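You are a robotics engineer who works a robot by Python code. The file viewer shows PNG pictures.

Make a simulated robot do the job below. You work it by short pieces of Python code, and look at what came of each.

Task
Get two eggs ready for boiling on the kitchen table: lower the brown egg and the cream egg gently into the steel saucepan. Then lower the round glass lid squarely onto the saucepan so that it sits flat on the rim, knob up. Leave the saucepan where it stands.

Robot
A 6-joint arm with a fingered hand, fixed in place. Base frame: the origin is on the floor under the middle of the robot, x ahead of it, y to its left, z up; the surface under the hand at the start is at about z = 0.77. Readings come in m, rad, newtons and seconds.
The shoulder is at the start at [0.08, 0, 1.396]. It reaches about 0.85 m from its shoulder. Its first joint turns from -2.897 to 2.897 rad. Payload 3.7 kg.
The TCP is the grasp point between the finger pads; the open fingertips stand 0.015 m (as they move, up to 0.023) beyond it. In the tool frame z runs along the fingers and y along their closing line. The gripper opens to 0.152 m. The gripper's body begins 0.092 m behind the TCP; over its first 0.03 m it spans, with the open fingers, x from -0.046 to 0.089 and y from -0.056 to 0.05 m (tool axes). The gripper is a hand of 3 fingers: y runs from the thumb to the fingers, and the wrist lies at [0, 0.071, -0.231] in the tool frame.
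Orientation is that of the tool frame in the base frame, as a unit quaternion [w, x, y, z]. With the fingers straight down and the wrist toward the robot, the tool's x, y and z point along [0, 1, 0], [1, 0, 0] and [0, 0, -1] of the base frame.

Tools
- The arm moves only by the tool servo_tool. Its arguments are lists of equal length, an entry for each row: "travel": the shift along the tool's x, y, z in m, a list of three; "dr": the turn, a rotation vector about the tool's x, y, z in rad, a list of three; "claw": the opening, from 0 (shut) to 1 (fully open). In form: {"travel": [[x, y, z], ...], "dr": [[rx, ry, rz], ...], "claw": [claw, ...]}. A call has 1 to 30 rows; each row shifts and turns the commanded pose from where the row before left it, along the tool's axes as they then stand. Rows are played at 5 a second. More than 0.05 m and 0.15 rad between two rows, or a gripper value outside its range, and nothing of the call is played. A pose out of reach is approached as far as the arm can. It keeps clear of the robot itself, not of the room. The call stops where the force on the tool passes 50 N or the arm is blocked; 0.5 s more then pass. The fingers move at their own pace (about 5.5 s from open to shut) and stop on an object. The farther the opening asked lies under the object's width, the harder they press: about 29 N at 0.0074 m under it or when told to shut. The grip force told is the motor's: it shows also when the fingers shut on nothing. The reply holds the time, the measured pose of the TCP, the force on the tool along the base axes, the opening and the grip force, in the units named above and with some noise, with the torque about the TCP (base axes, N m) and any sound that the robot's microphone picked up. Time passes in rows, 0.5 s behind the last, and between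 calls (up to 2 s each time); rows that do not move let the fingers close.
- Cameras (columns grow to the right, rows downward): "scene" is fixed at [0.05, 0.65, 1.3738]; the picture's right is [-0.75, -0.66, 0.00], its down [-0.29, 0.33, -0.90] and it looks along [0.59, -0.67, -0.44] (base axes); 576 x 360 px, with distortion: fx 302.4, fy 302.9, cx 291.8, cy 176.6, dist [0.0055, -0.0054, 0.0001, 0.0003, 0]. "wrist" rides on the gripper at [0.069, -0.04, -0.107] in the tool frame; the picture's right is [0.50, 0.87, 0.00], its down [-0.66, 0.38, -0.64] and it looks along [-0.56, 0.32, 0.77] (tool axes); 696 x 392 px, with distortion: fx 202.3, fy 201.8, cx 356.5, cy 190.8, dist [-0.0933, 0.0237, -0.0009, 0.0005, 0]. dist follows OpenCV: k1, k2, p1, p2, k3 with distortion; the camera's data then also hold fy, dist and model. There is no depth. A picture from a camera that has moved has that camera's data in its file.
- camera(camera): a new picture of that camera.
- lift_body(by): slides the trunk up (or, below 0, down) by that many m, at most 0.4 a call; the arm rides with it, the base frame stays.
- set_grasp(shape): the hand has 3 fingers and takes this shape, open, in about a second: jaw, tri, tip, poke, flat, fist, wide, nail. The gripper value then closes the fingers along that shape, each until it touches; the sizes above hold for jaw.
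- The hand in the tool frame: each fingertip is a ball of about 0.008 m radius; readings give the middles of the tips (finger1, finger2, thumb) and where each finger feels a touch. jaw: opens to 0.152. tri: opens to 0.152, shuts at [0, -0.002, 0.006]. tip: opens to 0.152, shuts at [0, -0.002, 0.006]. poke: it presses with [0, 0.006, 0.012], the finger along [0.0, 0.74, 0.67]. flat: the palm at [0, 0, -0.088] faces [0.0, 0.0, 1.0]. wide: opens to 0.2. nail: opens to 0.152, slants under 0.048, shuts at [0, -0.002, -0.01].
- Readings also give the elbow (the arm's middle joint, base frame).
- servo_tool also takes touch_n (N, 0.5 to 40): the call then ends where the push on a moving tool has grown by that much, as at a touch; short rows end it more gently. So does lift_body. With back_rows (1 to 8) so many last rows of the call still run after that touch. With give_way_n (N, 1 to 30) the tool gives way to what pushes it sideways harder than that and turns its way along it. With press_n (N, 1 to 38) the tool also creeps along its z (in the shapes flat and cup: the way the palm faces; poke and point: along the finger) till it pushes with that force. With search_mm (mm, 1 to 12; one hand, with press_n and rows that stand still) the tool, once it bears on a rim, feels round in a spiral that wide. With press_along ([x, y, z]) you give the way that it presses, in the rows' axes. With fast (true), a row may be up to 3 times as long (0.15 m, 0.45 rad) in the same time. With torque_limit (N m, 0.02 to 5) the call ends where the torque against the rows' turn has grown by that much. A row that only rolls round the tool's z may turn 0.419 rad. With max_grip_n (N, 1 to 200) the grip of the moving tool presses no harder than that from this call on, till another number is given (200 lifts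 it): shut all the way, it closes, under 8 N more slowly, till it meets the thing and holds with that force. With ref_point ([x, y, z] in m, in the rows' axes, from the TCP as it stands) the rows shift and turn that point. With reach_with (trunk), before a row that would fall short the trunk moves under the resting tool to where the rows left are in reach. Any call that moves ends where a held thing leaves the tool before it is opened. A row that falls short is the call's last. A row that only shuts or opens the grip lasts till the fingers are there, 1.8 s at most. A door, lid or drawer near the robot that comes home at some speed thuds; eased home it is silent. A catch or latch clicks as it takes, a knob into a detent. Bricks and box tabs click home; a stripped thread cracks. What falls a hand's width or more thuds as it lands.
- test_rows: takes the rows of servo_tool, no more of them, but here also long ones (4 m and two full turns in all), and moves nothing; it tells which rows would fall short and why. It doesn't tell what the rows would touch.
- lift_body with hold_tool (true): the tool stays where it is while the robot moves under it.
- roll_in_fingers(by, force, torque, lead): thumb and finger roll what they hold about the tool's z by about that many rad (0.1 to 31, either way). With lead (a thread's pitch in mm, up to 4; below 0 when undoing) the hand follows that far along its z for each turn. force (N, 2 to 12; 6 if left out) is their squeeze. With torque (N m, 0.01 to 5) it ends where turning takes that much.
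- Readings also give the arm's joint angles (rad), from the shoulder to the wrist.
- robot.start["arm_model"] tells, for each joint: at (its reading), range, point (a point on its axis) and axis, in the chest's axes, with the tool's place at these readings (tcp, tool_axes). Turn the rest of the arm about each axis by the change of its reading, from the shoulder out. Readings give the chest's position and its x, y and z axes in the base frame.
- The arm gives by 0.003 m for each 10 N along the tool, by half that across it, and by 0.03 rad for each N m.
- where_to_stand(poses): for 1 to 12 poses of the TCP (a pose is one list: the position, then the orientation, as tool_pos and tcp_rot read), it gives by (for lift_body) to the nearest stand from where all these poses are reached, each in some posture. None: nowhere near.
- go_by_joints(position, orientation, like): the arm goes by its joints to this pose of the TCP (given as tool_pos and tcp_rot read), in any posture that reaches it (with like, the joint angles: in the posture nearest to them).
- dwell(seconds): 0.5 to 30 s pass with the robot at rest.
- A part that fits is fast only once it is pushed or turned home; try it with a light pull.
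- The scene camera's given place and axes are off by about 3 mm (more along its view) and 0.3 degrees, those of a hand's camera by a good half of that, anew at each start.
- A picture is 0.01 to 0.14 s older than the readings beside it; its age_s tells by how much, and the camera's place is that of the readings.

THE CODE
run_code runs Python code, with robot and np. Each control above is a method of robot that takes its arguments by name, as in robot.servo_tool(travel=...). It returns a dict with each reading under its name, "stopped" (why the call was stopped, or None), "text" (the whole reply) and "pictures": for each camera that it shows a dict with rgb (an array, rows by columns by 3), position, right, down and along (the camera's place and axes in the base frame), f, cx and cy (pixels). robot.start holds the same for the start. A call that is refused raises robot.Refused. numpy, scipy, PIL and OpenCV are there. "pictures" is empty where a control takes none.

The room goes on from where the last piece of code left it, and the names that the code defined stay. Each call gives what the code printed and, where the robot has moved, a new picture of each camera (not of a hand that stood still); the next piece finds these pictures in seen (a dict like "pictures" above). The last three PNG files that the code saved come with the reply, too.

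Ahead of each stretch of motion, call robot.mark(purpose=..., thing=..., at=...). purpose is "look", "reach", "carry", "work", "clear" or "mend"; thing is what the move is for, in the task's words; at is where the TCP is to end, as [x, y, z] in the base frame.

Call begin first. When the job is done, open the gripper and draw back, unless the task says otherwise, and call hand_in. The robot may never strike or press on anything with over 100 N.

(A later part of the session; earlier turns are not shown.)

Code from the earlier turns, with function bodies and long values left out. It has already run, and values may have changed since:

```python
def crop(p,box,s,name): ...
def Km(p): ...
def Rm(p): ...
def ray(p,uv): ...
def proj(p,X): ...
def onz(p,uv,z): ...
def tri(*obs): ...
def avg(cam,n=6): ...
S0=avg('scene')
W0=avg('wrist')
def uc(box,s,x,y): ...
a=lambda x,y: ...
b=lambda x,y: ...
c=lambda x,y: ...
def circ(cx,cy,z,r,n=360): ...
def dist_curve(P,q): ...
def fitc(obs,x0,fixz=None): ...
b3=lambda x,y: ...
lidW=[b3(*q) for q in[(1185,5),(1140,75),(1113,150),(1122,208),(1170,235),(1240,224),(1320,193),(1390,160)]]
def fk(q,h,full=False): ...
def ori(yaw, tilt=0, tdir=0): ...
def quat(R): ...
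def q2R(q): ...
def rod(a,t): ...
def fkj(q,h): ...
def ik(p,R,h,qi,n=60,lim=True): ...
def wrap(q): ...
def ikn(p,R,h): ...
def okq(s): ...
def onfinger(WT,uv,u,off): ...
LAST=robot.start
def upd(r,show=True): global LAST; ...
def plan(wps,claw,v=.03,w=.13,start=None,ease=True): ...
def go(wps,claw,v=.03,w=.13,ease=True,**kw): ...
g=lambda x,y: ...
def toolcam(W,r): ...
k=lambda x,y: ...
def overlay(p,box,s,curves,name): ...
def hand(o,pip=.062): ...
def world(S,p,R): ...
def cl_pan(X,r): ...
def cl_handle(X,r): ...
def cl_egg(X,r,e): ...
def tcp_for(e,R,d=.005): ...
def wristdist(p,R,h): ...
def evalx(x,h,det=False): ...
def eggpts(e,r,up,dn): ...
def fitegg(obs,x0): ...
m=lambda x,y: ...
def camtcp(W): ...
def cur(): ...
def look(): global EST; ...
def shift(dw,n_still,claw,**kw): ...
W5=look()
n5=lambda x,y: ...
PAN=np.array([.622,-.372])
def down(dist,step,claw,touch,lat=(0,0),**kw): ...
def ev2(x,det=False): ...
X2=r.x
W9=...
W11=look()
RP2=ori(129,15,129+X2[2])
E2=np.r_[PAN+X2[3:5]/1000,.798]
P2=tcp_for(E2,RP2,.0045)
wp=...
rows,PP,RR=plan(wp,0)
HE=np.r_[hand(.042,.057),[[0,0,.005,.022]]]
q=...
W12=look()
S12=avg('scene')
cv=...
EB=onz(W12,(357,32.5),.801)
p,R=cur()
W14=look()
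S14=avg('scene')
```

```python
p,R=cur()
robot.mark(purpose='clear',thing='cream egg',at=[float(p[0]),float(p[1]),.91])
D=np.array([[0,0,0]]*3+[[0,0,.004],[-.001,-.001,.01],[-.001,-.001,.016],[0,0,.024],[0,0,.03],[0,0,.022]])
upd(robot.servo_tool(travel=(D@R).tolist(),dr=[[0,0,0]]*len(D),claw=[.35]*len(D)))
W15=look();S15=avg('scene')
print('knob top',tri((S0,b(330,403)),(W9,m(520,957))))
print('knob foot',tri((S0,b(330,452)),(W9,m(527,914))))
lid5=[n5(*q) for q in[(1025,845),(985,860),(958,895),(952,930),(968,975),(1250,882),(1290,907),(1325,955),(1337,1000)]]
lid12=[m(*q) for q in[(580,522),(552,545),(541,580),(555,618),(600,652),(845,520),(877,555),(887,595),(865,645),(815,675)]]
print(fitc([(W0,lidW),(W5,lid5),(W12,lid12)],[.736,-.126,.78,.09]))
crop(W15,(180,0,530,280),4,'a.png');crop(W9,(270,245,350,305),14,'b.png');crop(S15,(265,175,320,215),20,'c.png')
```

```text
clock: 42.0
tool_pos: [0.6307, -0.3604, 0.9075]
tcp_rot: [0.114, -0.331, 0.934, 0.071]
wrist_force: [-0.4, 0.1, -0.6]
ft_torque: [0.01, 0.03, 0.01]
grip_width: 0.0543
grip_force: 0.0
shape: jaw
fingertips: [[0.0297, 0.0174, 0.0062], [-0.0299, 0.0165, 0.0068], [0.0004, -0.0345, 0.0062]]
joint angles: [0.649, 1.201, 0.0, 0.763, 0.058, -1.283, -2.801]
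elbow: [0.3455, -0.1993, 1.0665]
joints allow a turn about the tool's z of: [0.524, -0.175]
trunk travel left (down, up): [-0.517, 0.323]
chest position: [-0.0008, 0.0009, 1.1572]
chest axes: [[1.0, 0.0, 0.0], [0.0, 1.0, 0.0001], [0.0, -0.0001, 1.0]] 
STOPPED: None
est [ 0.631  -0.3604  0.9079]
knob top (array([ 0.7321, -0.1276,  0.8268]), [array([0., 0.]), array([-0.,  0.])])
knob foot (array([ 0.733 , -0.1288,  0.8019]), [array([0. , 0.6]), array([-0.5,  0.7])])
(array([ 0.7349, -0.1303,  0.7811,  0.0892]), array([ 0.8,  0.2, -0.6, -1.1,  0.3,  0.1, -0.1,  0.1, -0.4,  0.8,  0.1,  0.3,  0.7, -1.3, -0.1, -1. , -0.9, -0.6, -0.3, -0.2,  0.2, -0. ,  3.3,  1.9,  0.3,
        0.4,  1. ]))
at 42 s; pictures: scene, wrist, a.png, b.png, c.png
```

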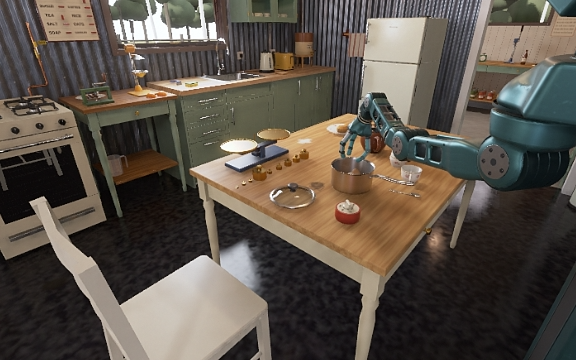

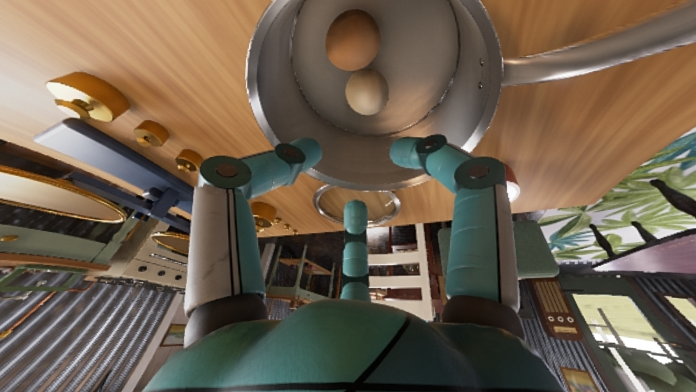

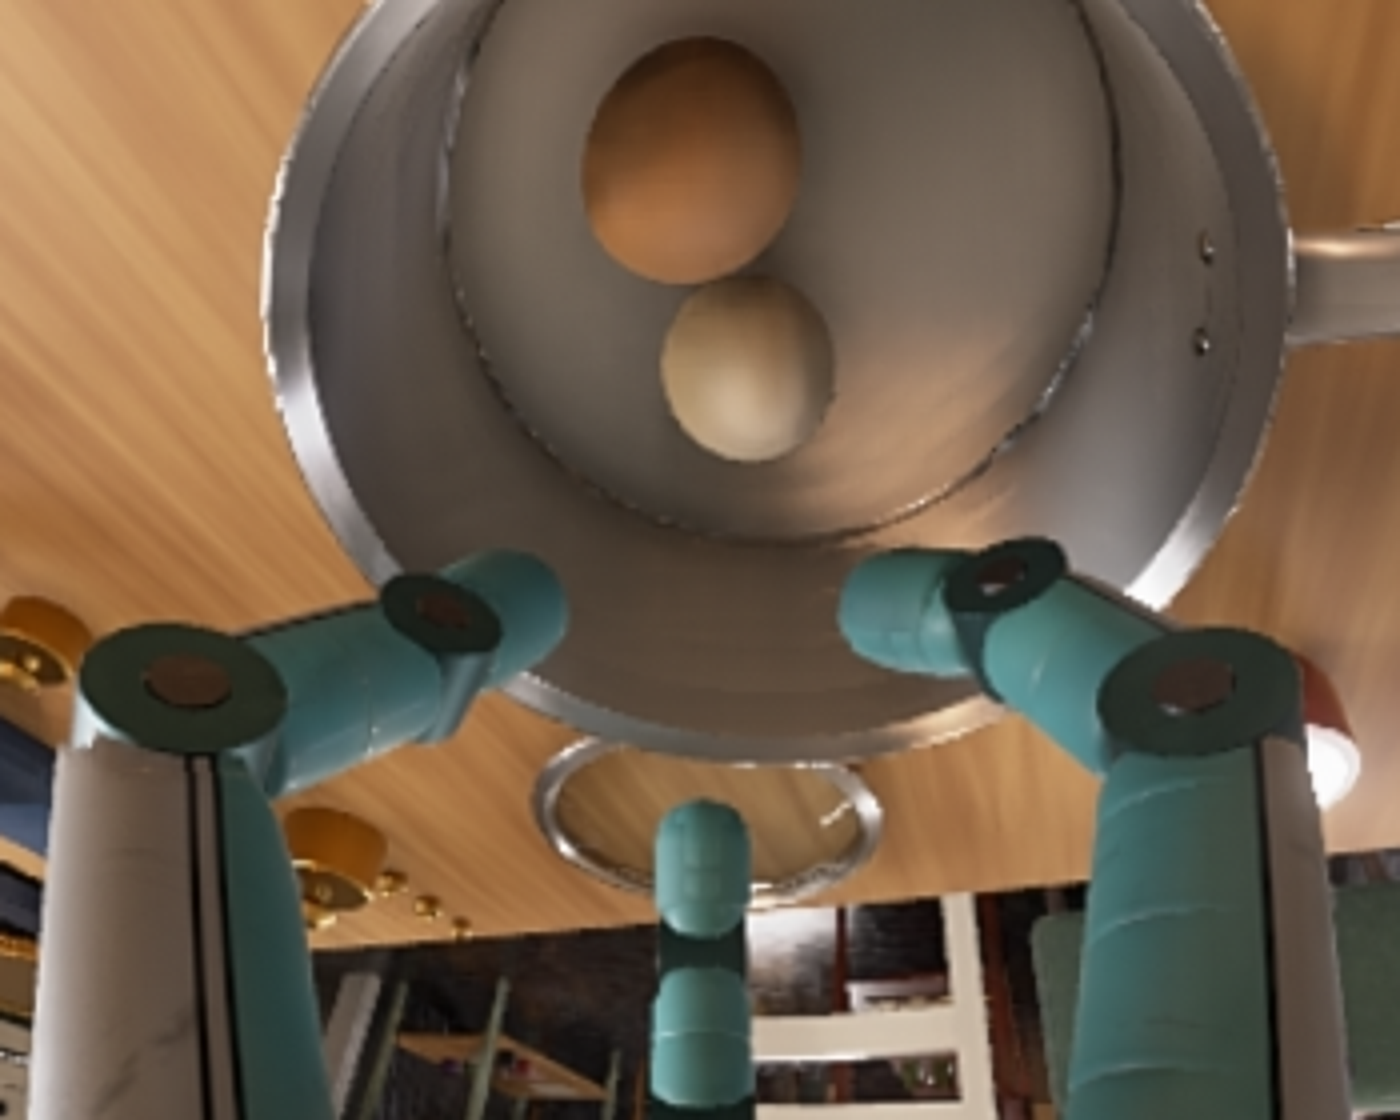

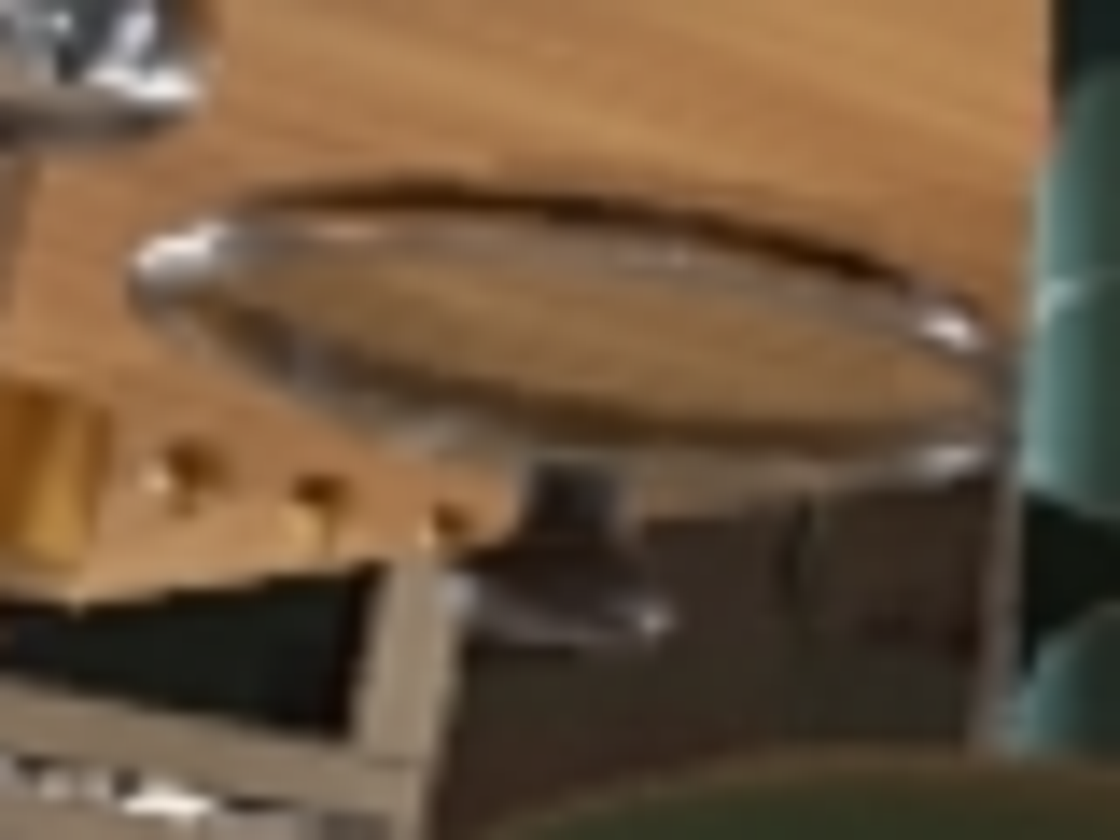

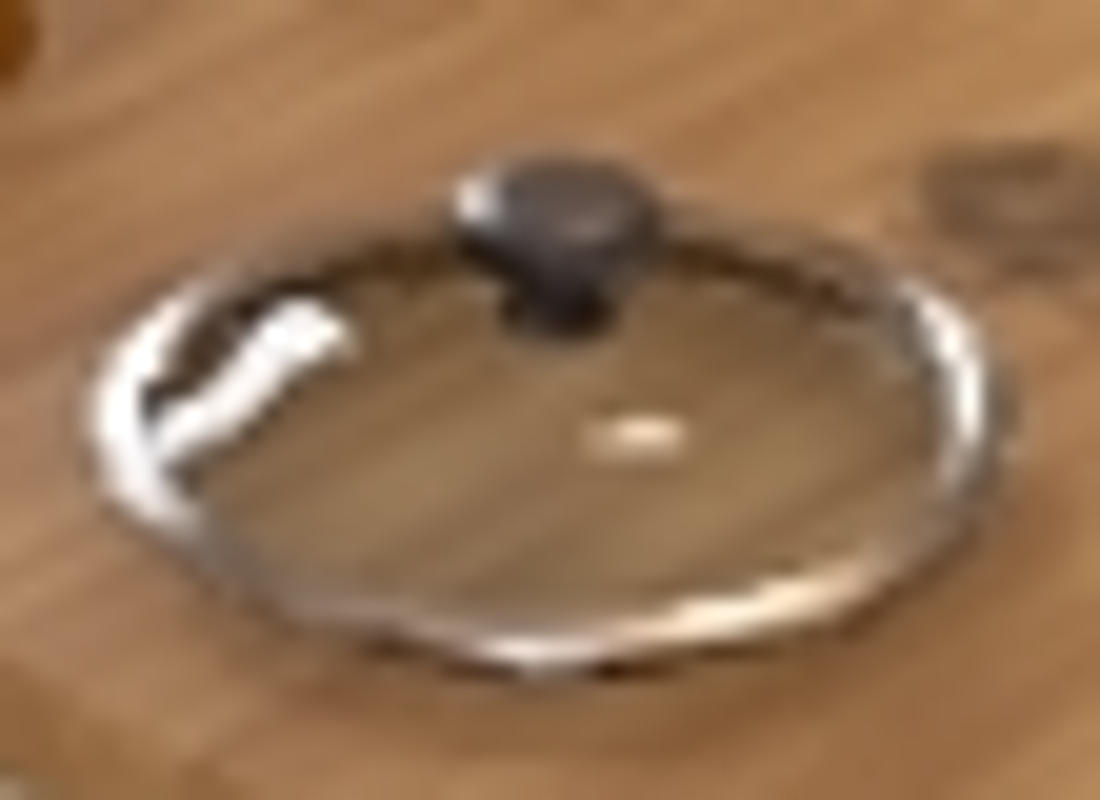

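```python
RL=ori(153)
for z in(.91,.90,.89):print(z,ikn([.734,-.129,z],RL,1.157))
p,R=cur()
wp=[([.675,-.255,.918],ori(140,7,243),.035),([.734,-.129,.905],RL,.03)]
rows,PP,RR=plan(wp,.42);t=robot.test_rows(**rows)['text'];print(t)
if t.startswith('every'):
    robot.mark(purpose='reach',thing='round glass lid',at=[.734,-.129,.819])
    go(wp,.42)
    W16=look();S16=avg('scene')
    cv=[(circ(.734,-.129,.781,.089,90),'lime'),(circ(.734,-.129,.825,.0205,24),'red')]
    overlay(W16,(180,0,530,280),4,cv,'a.png')
```

```text
0.91 [ 0.1604  1.2981  0.      0.564  -0.2126 -1.1963 -2.8214]
0.9 [ 0.1603  1.284   0.      0.558  -0.2145 -1.1765 -2.8165]
0.89 [ 0.1603  1.2722  0.      0.5467 -0.2166 -1.154  -2.8112]
every row is in reach
fingertips at the last pose, as now bent (base frame): [[0.704, -0.148, 0.899], [0.732, -0.094, 0.899], [0.764, -0.144, 0.899]]
clock: 44.2
tool_pos: [0.7339, -0.1286, 0.9038]
tcp_rot: [-0.003, -0.521, 0.854, 0.002]
wrist_force: [-0.8, -1.0, 0.3]
ft_torque: [0.01, -0.06, -0.02]
grip_width: 0.0657
grip_force: 0.0
shape: jaw
fingertips: [[0.035, 0.0196, 0.006], [-0.0353, 0.0191, 0.0065], [-0.0002, -0.0398, 0.0059]]
joint angles: [0.161, 1.302, 0.0, 0.538, -0.218, -1.182, -2.815]
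elbow: [0.4126, -0.0549, 1.0998]
joints allow a turn about the tool's z of: [0.175, 0.0]
trunk travel left (down, up): [-0.517, 0.323]
chest position: [-0.0007, 0.0009, 1.1572]
chest axes: [[1.0, 0.0, -0.0001], [0.0, 1.0, 0.0001], [0.0001, -0.0001, 1.0]] 
STOPPED: None
est [ 0.734  -0.1288  0.9044]
at 44 s; pictures: scene, wrist, a.png
```

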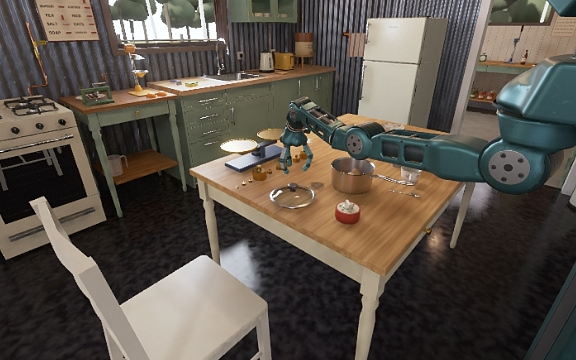

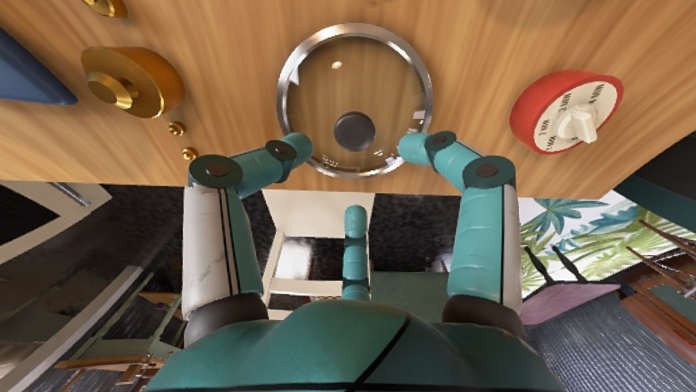

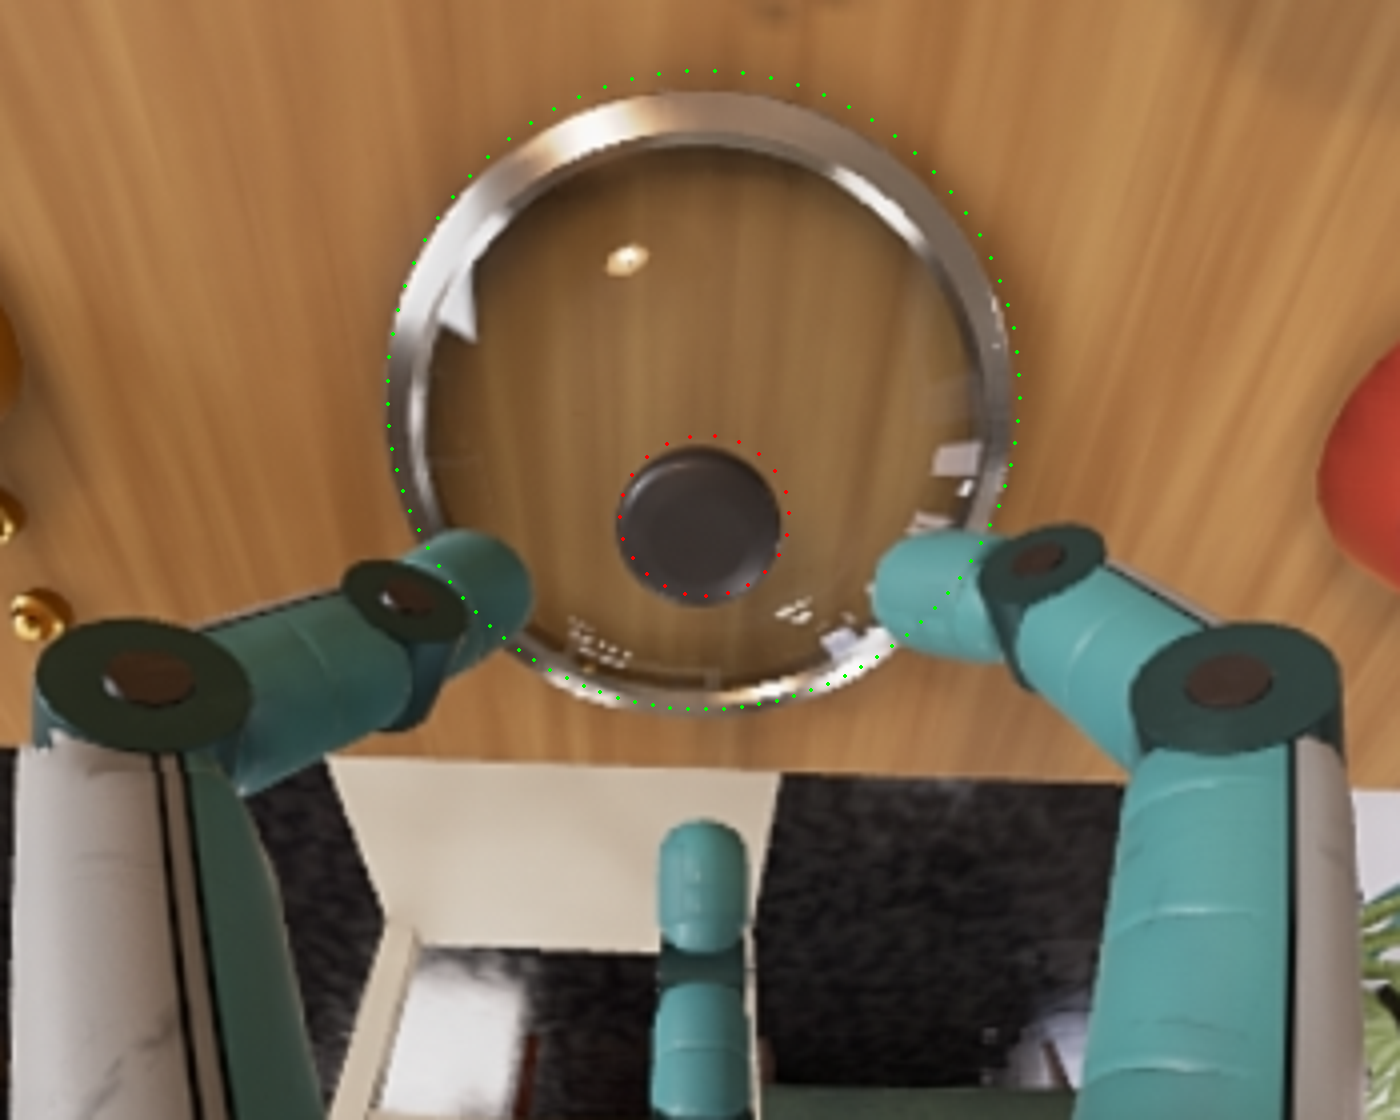

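```python
m0=lambda x,y:uc((180,0),4,x,y)
lid16=[m0(*q) for q in[(700,91),(600,107),(510,155),(440,225),(398,310),(386,400),(398,495),(415,540),(520,660),(600,702),(700,717),(800,702),(875,662),(990,525),(1013,420),(1003,315),(960,220),(890,150),(800,105)]]
lid15=[m0(*q) for q in[(585,737),(545,765),(531,805),(548,843),(600,880),(645,897),(865,775),(884,818),(868,858),(820,890),(770,903)]]
print(fitc([(W0,lidW),(W5,lid5),(W15,lid15),(W16,lid16)],[.736,-.126,.78,.09]))
print(fitc([(W16,lid16)],[.736,-.126,.78,.09],fixz=.78))
kn16=[m0(*q) for q in[(698,444),(640,468),(615,525),(638,583),(698,607),(757,583),(781,526),(757,468)]]
for z in(.82,.825,.83):print(z,fitc([(W16,kn16)],[.736,-.126,z,.02],fixz=z)[0])
h9=lambda x,y:uc((270,245),14,x,y)
for n,q in dict(top=(552,642),capR=(672,620),capL=(440,590),neckR=(618,535),neckL=(522,525),footR=(625,472),footL=(530,462),rimL=(128,275),rimR=(1020,405)).items():
    d=ray(W9,h9(*q));o=W9['position'];t=((np.array([.735,-.126])-o[:2])@d[:2])/(d[:2]@d[:2]);print(n,(o+t*d).round(4))
```

```text
(array([ 0.7359, -0.1258,  0.7786,  0.0899]), array([ 0.7,  0.6,  0.6,  1.4,  2.5,  1.6,  1. ,  1.1,  0.6,  2.1,  1.4,  1.4,  1.3, -1.4, -0.5, -2. , -2.4,  0.6,  0.6,  0.5,  0.6,  0.6,  0.8,  1.4,  0.2,
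       -0.6, -0.3,  0. , -2. , -2.2, -2.2, -1.3, -0.8, -1. , -0.2,  0.1,  0.1,  0.7,  0.6,  1.1,  0.5,  1. ,  0.7,  0.9,  1.1,  0.2, -0.9]))
(array([ 0.7348, -0.1251,  0.78  ,  0.0897]), array([-0.7, -0.6, -0.5,  0.2,  0.5, -0. ,  0.3,  0.4, -0.2,  0.1, -0.2,  0. , -0.7, -0.1, -0.3,  0.3,  0.9,  0.5, -0.1]))
0.82 [ 0.7354 -0.1242  0.82    0.0212]
0.825 [ 0.7355 -0.1264  0.8249  0.0207]
0.83 [ 0.7356 -0.1286  0.8257  0.0201]
top [ 0.7354 -0.1268  0.8302]
capR [ 0.7244 -0.109   0.8237]
capL [ 0.7455 -0.1461  0.8241]
neckR [ 0.7311 -0.1195  0.8101]
neckL [ 0.7399 -0.135   0.8107]
footR [ 0.7315 -0.1201  0.7987]
footL [ 0.7403 -0.1356  0.7994]
rimL [ 0.7671 -0.211   0.7799]
rimR [ 0.6863 -0.0632  0.7787]
at 44 s; pictures: none, as the robot has not moved
```

```python
LID=np.array([.7355,-.126])
upd(robot.lift_body(by=-.08))
W17=look()
cv=[(circ(*LID,.779,.0899,90),'lime'),(circ(*LID,.824,.0207,24),'red')]
overlay(W17,(180,0,530,280),4,cv,'a.png')
```

```text
clock: 45.6
tool_pos: [0.7367, -0.1304, 0.8414]
tcp_rot: [0.011, -0.52, 0.854, -0.014]
wrist_force: [-0.1, 0.1, 17.9]
ft_torque: [-0.34, -0.69, -0.01]
grip_width: 0.0642
grip_force: 0.0
shape: jaw
fingertips: [[0.035, 0.0196, 0.006], [-0.0353, 0.0191, 0.0065], [-0.0004, -0.038, 0.005]]
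touch: [-, -, [0.0015, -0.0408, 0.0139]]
joint angles: [0.159, 1.288, 0.0, 0.611, -0.223, -1.199, -2.819]
elbow: [0.4134, -0.054, 1.0178]
trunk travel left (down, up): [-0.437, 0.403]
chest position: [-0.0029, 0.0013, 1.0771]
chest axes: [[1.0, -0.0001, 0.0033], [0.0001, 1.0, -0.0004], [-0.0033, 0.0004, 1.0]] 
STOPPED: None
est [ 0.7373 -0.1305  0.8426]
at 46 s; pictures: scene, wrist, a.png
```

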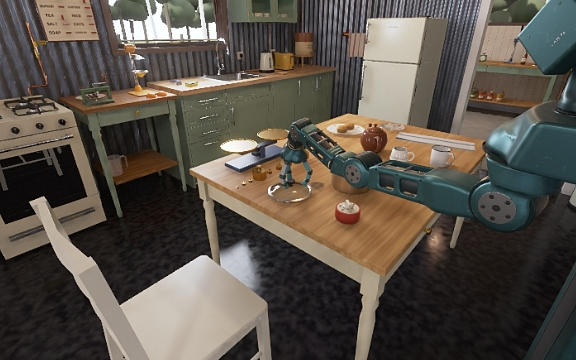

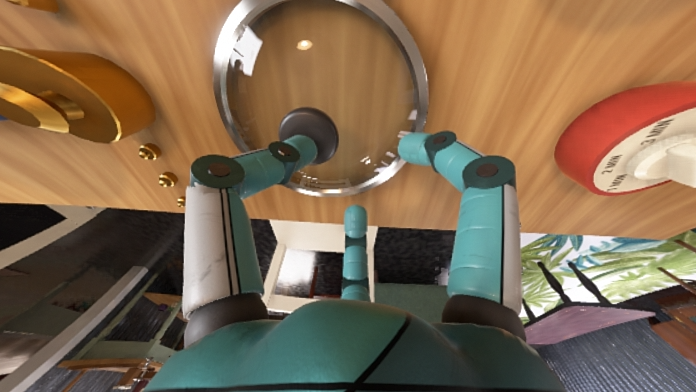

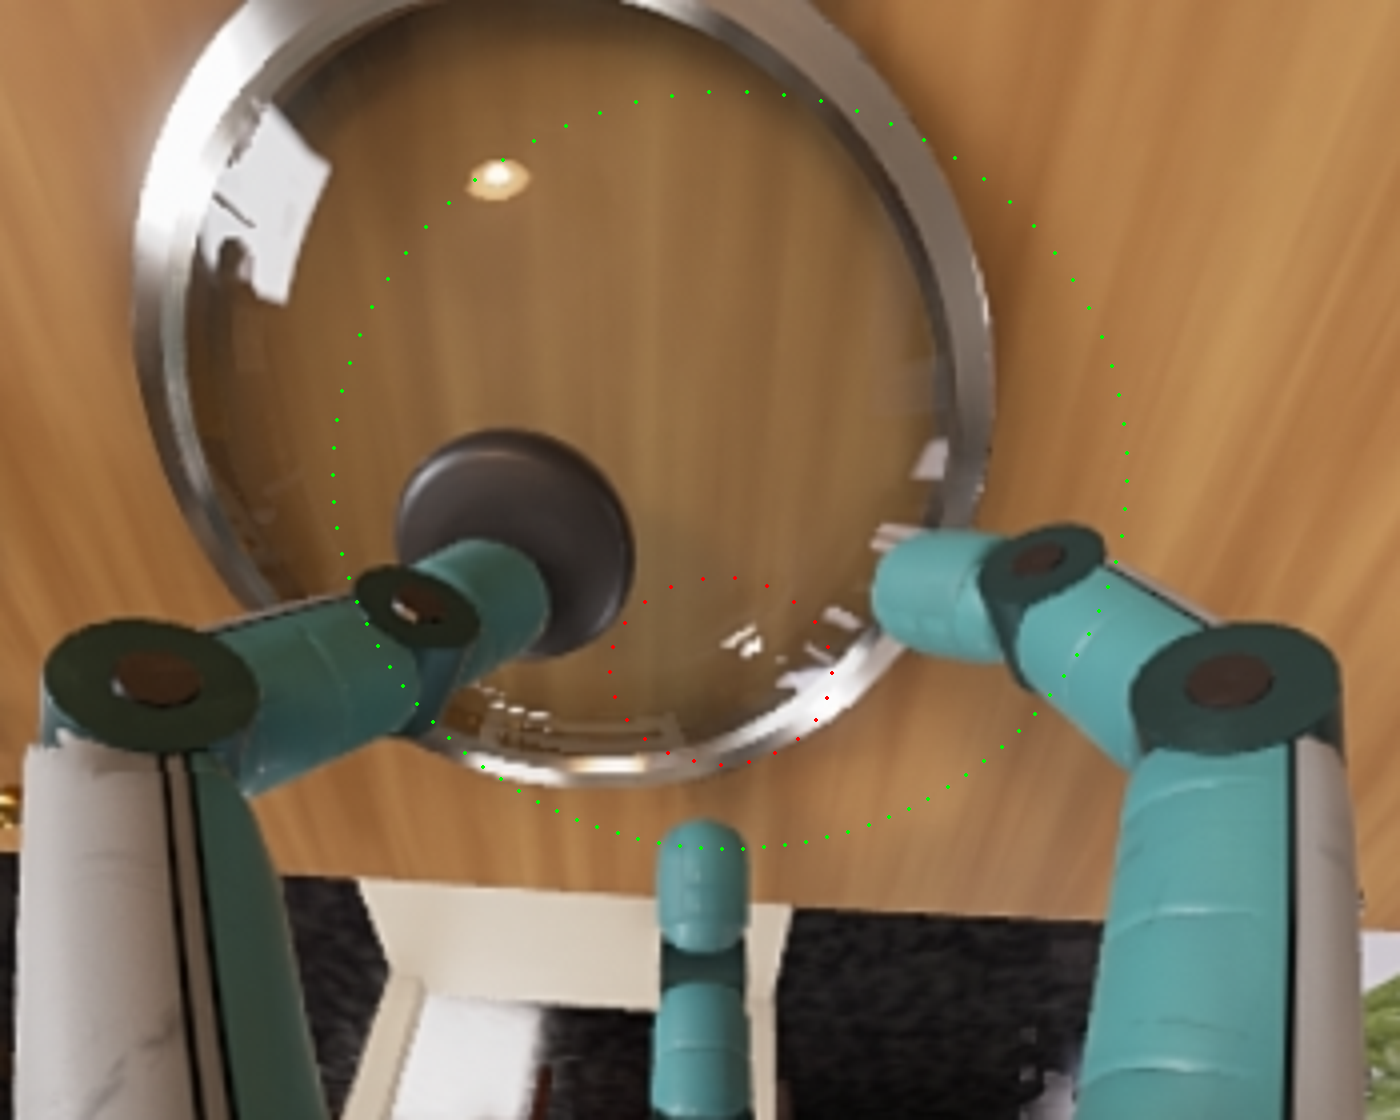

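```python
lid17=[m0(*q) for q in[(245,2),(170,100),(135,230),(135,350),(170,480),(240,595),(440,752),(530,782),(620,786),(720,772),(810,730),(880,660),(980,520),(997,400),(980,260),(920,120),(830,5)]]
kn17=[m0(*q) for q in[(397,525),(420,465),(500,427),(580,452),(628,515),(632,580),(600,635),(540,660)]]
print(fitc([(W17,lid17)],[.765,-.15,.78,.09],fixz=.779),fitc([(W17,kn17)],[.765,-.15,.824,.02],fixz=.824))
S17=avg('scene');crop(S17,(210,110,450,240),6,'a.png');crop(S16,(210,110,450,240),6,'b.png')
for tl in(0,4,8,12):
    for h in(1.077,1.04):print(tl,h,ikn([.768,-.153,.817],ori(153,tl,167),h))
```

```text
(array([ 0.7718, -0.1496,  0.78  ,  0.0911]), array([-1.2,  0.8,  0.2,  0.2,  0. , -0.7,  0. ,  0.9,  0.2,  0.7,  0.1, -2.6,  1.1,  0. , -0.4, -0.2,  0.9])) (array([ 0.7716, -0.1493,  0.824 ,  0.0207]), array([-0.3, -0.5,  0.5,  0.6, -0.2, -0.9, -0.1,  1. ]))
0 1.077 None
0 1.04 None
4 1.077 None
4 1.04 None
8 1.077 [ 0.1871  1.3562  0.      0.3365 -0.2394 -0.8888 -2.7724]
8 1.04 [ 0.1871  1.3872  0.      0.4057 -0.2226 -0.9863 -2.8009]
12 1.077 [ 0.186   1.1905  0.      0.6859 -0.2236 -0.9999 -2.8044]
12 1.04 [ 0.1861  1.2411  0.      0.7134 -0.2137 -1.0762 -2.8239]
at 46 s; pictures: a.png, b.png
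```

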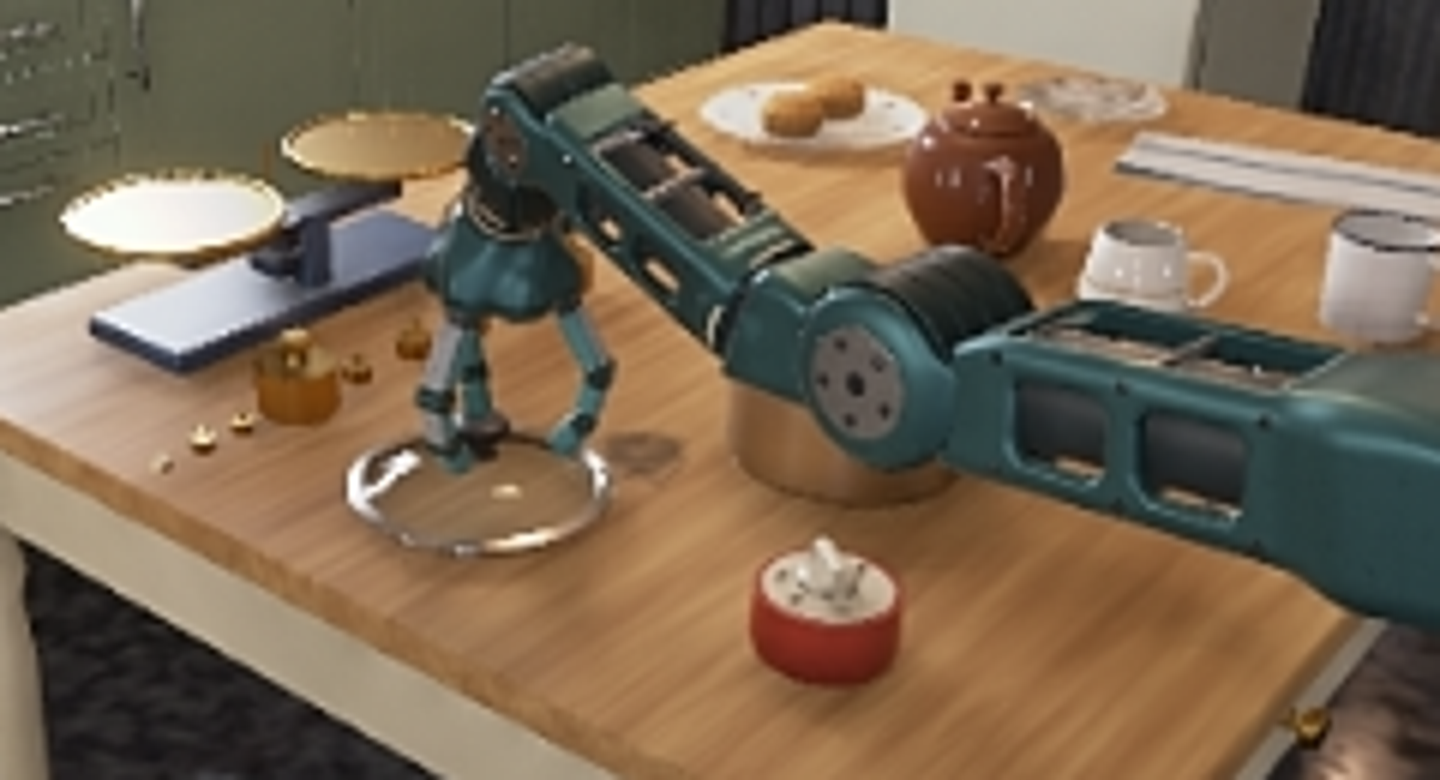

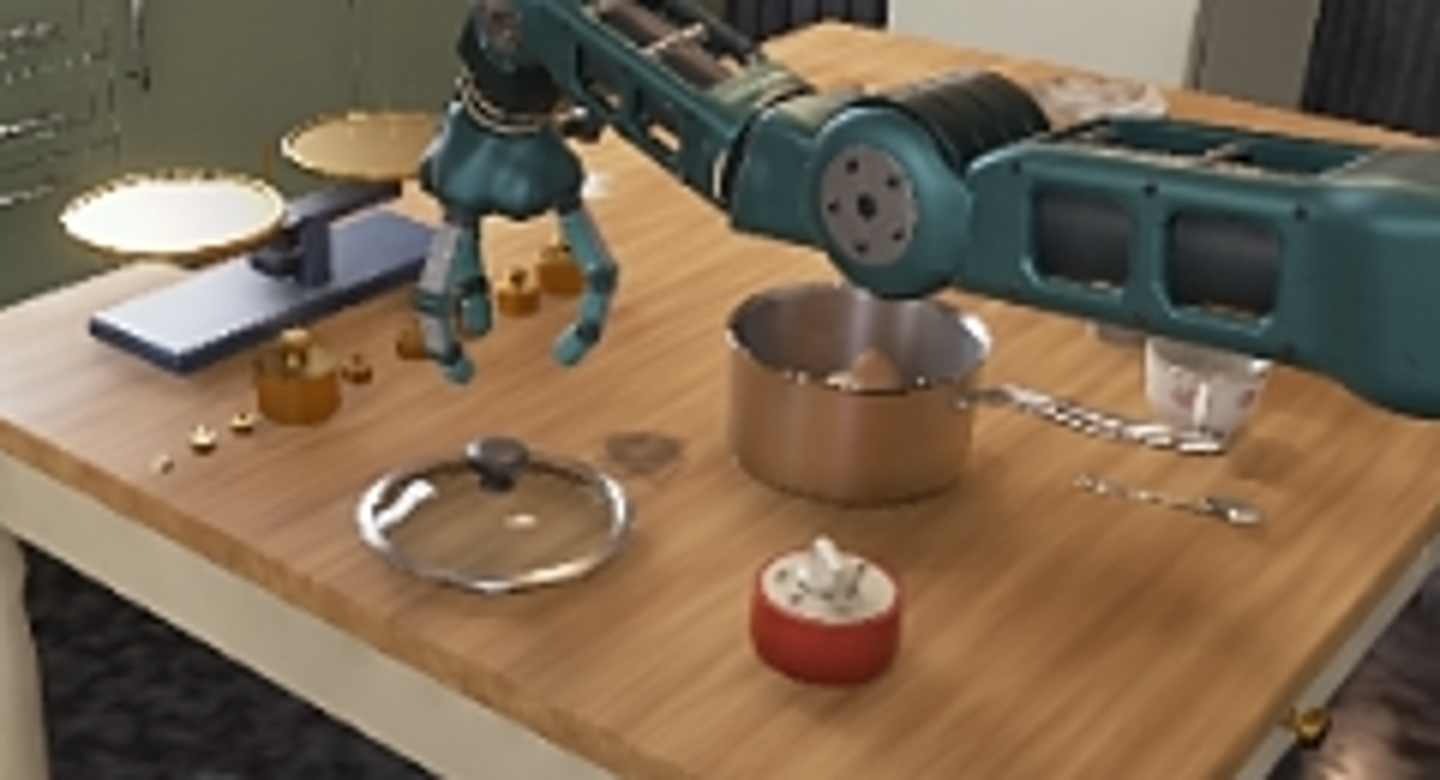

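```python
LID=np.array([.7717,-.1495]);RL=ori(153,9,163)
PL=tcp_for(np.r_[LID,.8125],RL,.006);PREL=PL+[-.003,.001,.04]
print(ikn(PL,RL,1.077),ikn(PREL,RL,1.077))
st=(np.array([.734,-.129,.825]),ori(153))
wp=[([.734,-.129,.856],ori(153),.018),(PREL,RL,.018)]
rows,PP,RR=plan(wp,.44,start=st);t=robot.test_rows(**rows)['text'];print(PP,t)
if t.startswith('every'):
    robot.mark(purpose='mend',thing='round glass lid',at=PREL.tolist())
    upd(robot.servo_tool(**rows))
    W18=look()
    cv=[(circ(*LID,.779,.0899,90),'lime'),(circ(*LID,.824,.0207,24),'red')]
    overlay(W18,(180,0,530,280),4,cv,'a.png')
```

```text
[ 0.1757  1.3246  0.      0.4069 -0.2563 -0.913  -2.7666] [ 0.175   1.3341  0.      0.5377 -0.2341 -1.0492 -2.8067]
[[ 0.734  -0.129   0.825 ]
 [ 0.734  -0.129   0.8372]
 [ 0.734  -0.129   0.8545]
 [ 0.7387 -0.1317  0.8573]
 [ 0.7564 -0.1417  0.8583]
 [ 0.7678 -0.1482  0.8584]] every row is in reach
fingertips at the last pose, as now bent (base frame): [[0.734, -0.17, 0.848], [0.766, -0.108, 0.85], [0.801, -0.165, 0.859]]
clock: 47.3
tool_pos: [0.7666, -0.1473, 0.8562]
tcp_rot: [0.051, -0.523, 0.849, -0.058]
wrist_force: [0.2, 0.2, 0.1]
ft_torque: [0.0, 0.02, 0.01]
grip_width: 0.0668
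grip_force: 0.1
shape: jaw
fingertips: [[0.0368, 0.0213, 0.0057], [-0.036, 0.021, 0.0058], [-0.0001, -0.0417, 0.0066]]
joint angles: [0.176, 1.332, 0.0, 0.539, -0.23, -1.051, -2.813]
elbow: [0.4152, -0.0611, 1.0314]
joints allow a turn about the tool's z of: [0.175, 0.0]
trunk travel left (down, up): [-0.437, 0.403]
chest position: [-0.0001, 0.0007, 1.0773]
chest axes: [[1.0, 0.0, -0.0002], [0.0, 1.0, -0.0001], [0.0002, 0.0001, 1.0]] 
STOPPED: None
est [ 0.7674 -0.1482  0.8571]
at 47 s; pictures: scene, wrist, a.png
```

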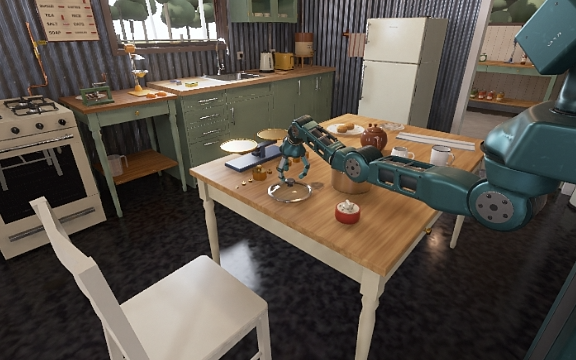

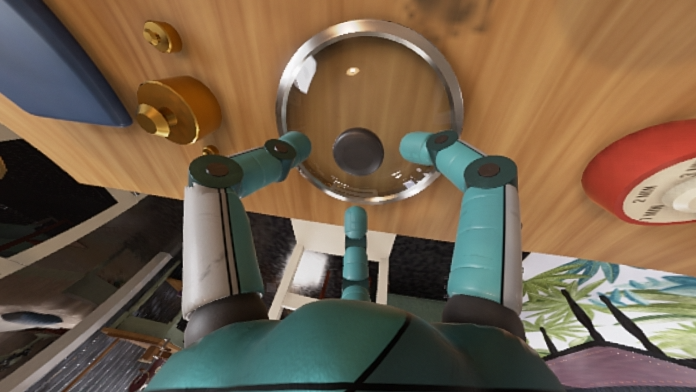

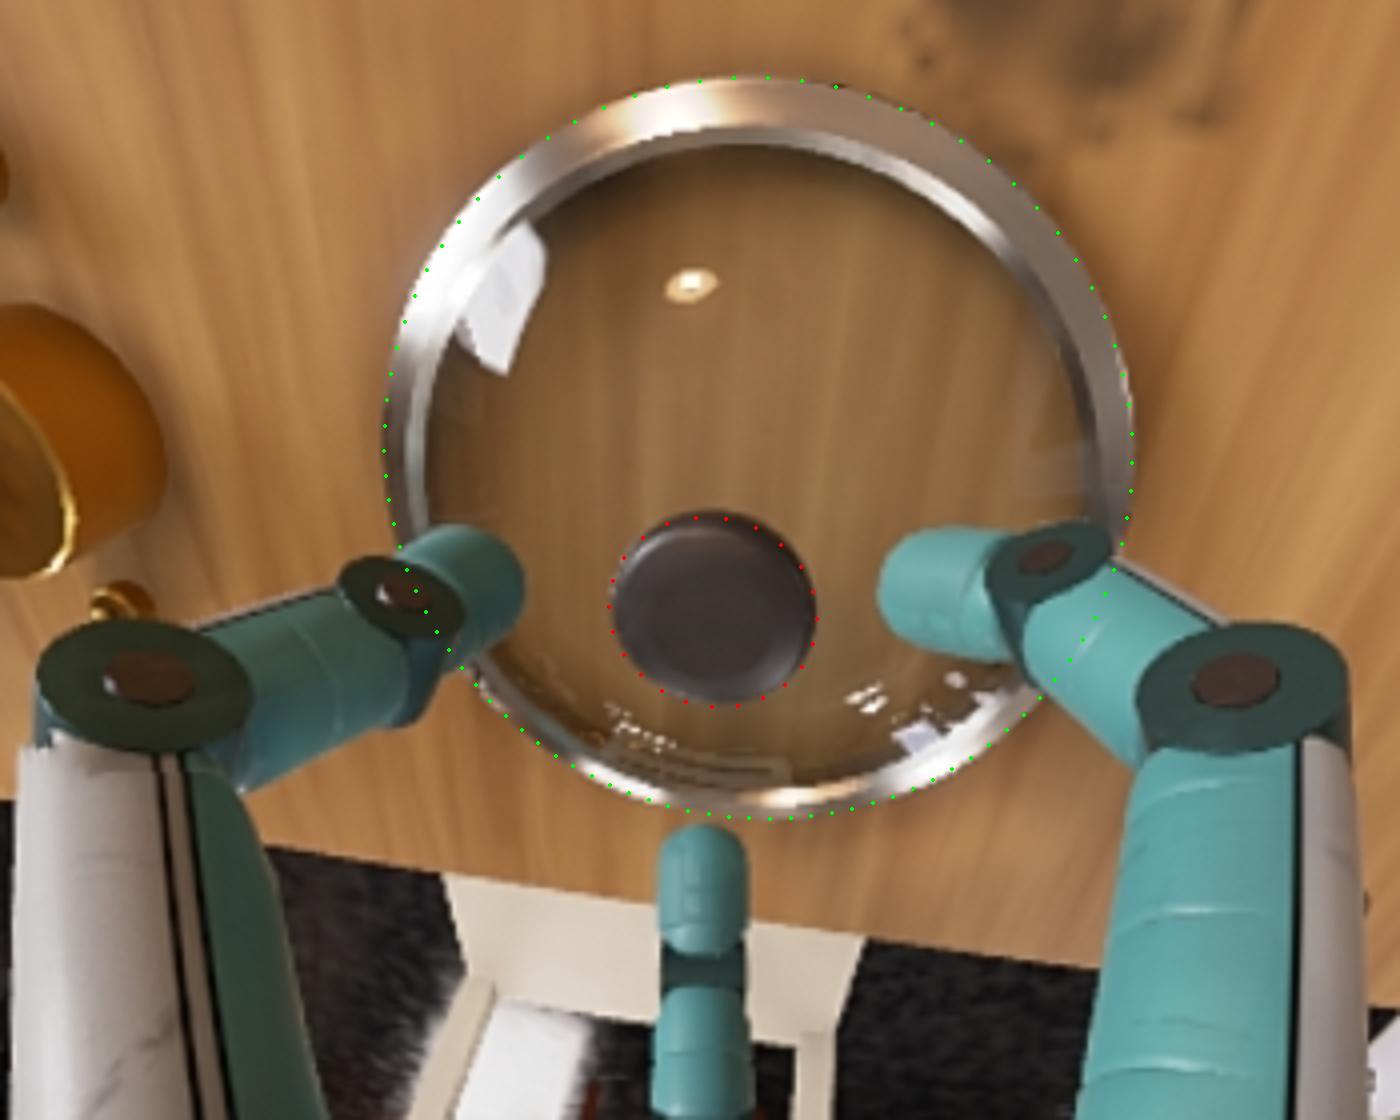

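```python
robot.mark(purpose='reach',thing='round glass lid',at=PL.tolist())
go([(PL,RL)],.42,v=.005,ease=False,touch_n=4)
W19=look()
overlay(W19,(130,0,580,320),3,cv,'a.png')
```

```text
clock: 49.4
tool_pos: [0.7698, -0.1483, 0.8185]
tcp_rot: [0.051, -0.523, 0.849, -0.058]
wrist_force: [-0.9, 0.3, -0.8]
ft_torque: [-0.03, -0.02, -0.01]
grip_width: 0.0634
grip_force: 0.0
shape: jaw
fingertips: [[0.0342, 0.0189, 0.0066], [-0.0334, 0.0194, 0.0064], [0.0001, -0.0401, 0.0056]]
joint angles: [0.178, 1.33, 0.0, 0.398, -0.253, -0.913, -2.773]
elbow: [0.4137, -0.062, 1.0298]
joints allow a turn about the tool's z of: [0.0, -0.175]
trunk travel left (down, up): [-0.437, 0.403]
chest position: [-0.0002, 0.0005, 1.0774]
chest axes: [[1.0, 0.0, -0.0001], [0.0, 1.0, 0.0001], [0.0001, -0.0001, 1.0]] 
STOPPED: None
est [ 0.7712 -0.1493  0.82  ]
at 49 s; pictures: scene, wrist, a.png
```

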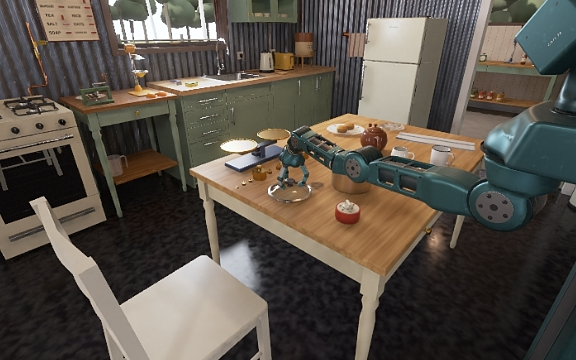

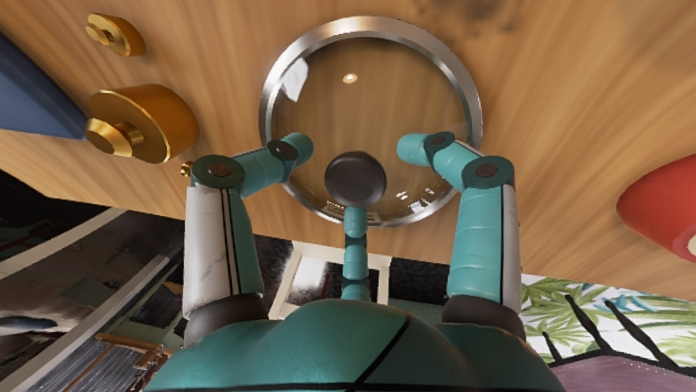

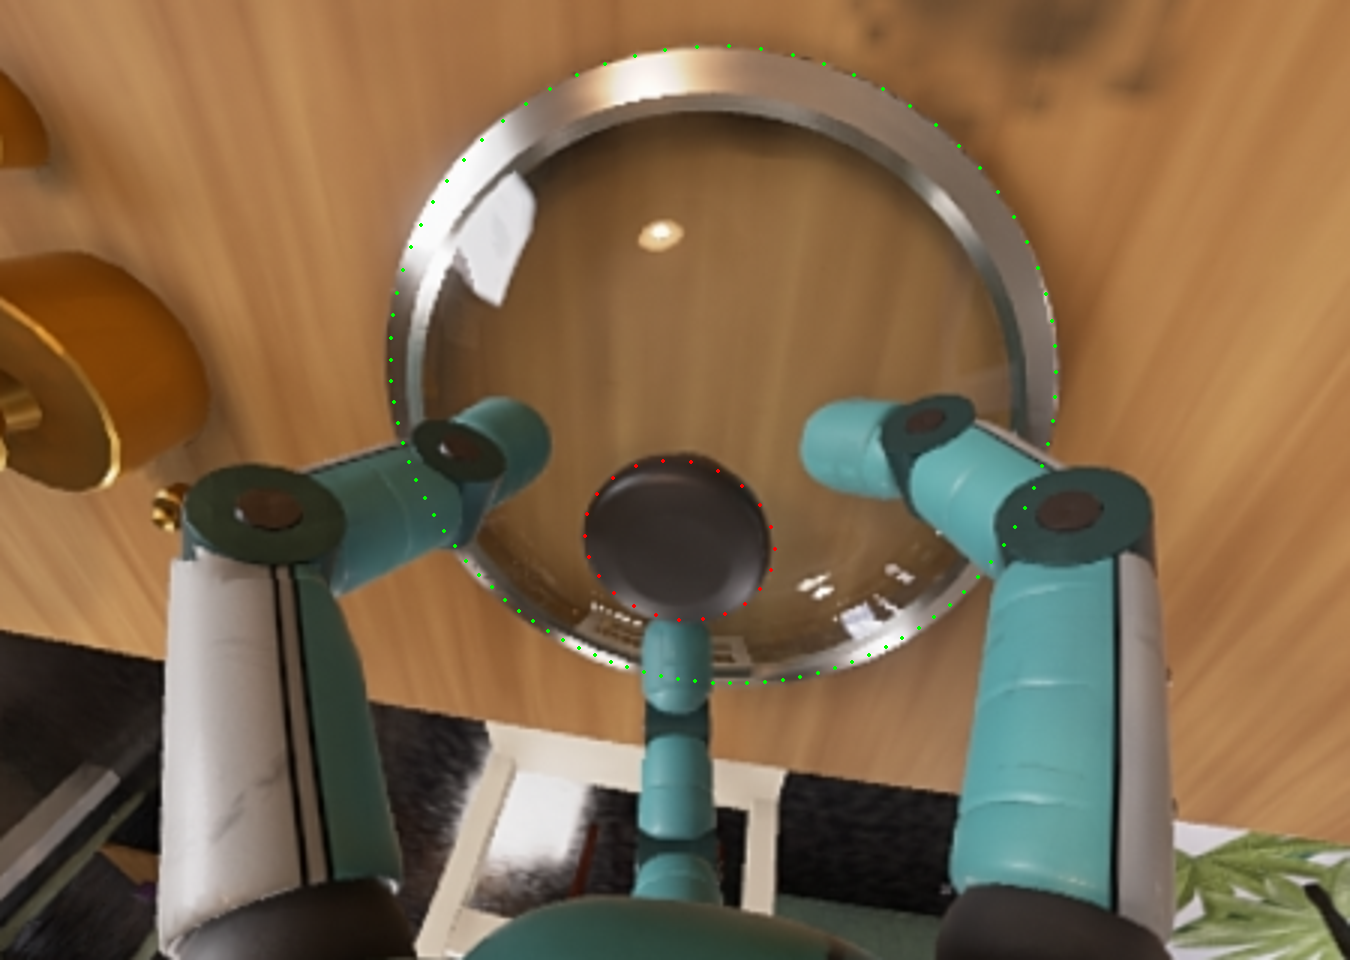

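```python
shift([0,0,-.001],3,0,max_grip_n=12)
W20=look()
overlay(W20,(130,0,580,320),3,cv,'a.png')
```

```text
clock: 50.7
tool_pos: [0.7702, -0.1494, 0.8204]
tcp_rot: [0.05, -0.522, 0.849, -0.058]
wrist_force: [-0.1, -1.3, 2.0]
mean force: [-0.45, -0.02, 0.74]
ft_torque: [-0.03, 0.08, -0.01]
grip_width: 0.0355
grip_force: 0.1
shape: jaw
fingertips: [[0.026, 0.015, 0.0056], [-0.0215, 0.0125, 0.0061], [0.0, -0.0259, 0.0072]]
touch: [[0.0217, 0.0189, 0.0156], -, [-0.0013, -0.02, 0.0031]]
joint angles: [0.178, 1.332, 0.0, 0.398, -0.253, -0.913, -2.773]
elbow: [0.4123, -0.0595, 1.0307]
joints allow a turn about the tool's z of: [0.0, -0.175]
trunk travel left (down, up): [-0.437, 0.403]
chest position: [-0.0005, 0.0004, 1.0774]
chest axes: [[1.0, -0.0001, 0.0002], [0.0001, 1.0, 0.0002], [-0.0002, -0.0002, 1.0]] 
STOPPED: None
est [ 0.7706 -0.1496  0.8204]
at 51 s; pictures: scene, wrist, a.png
```

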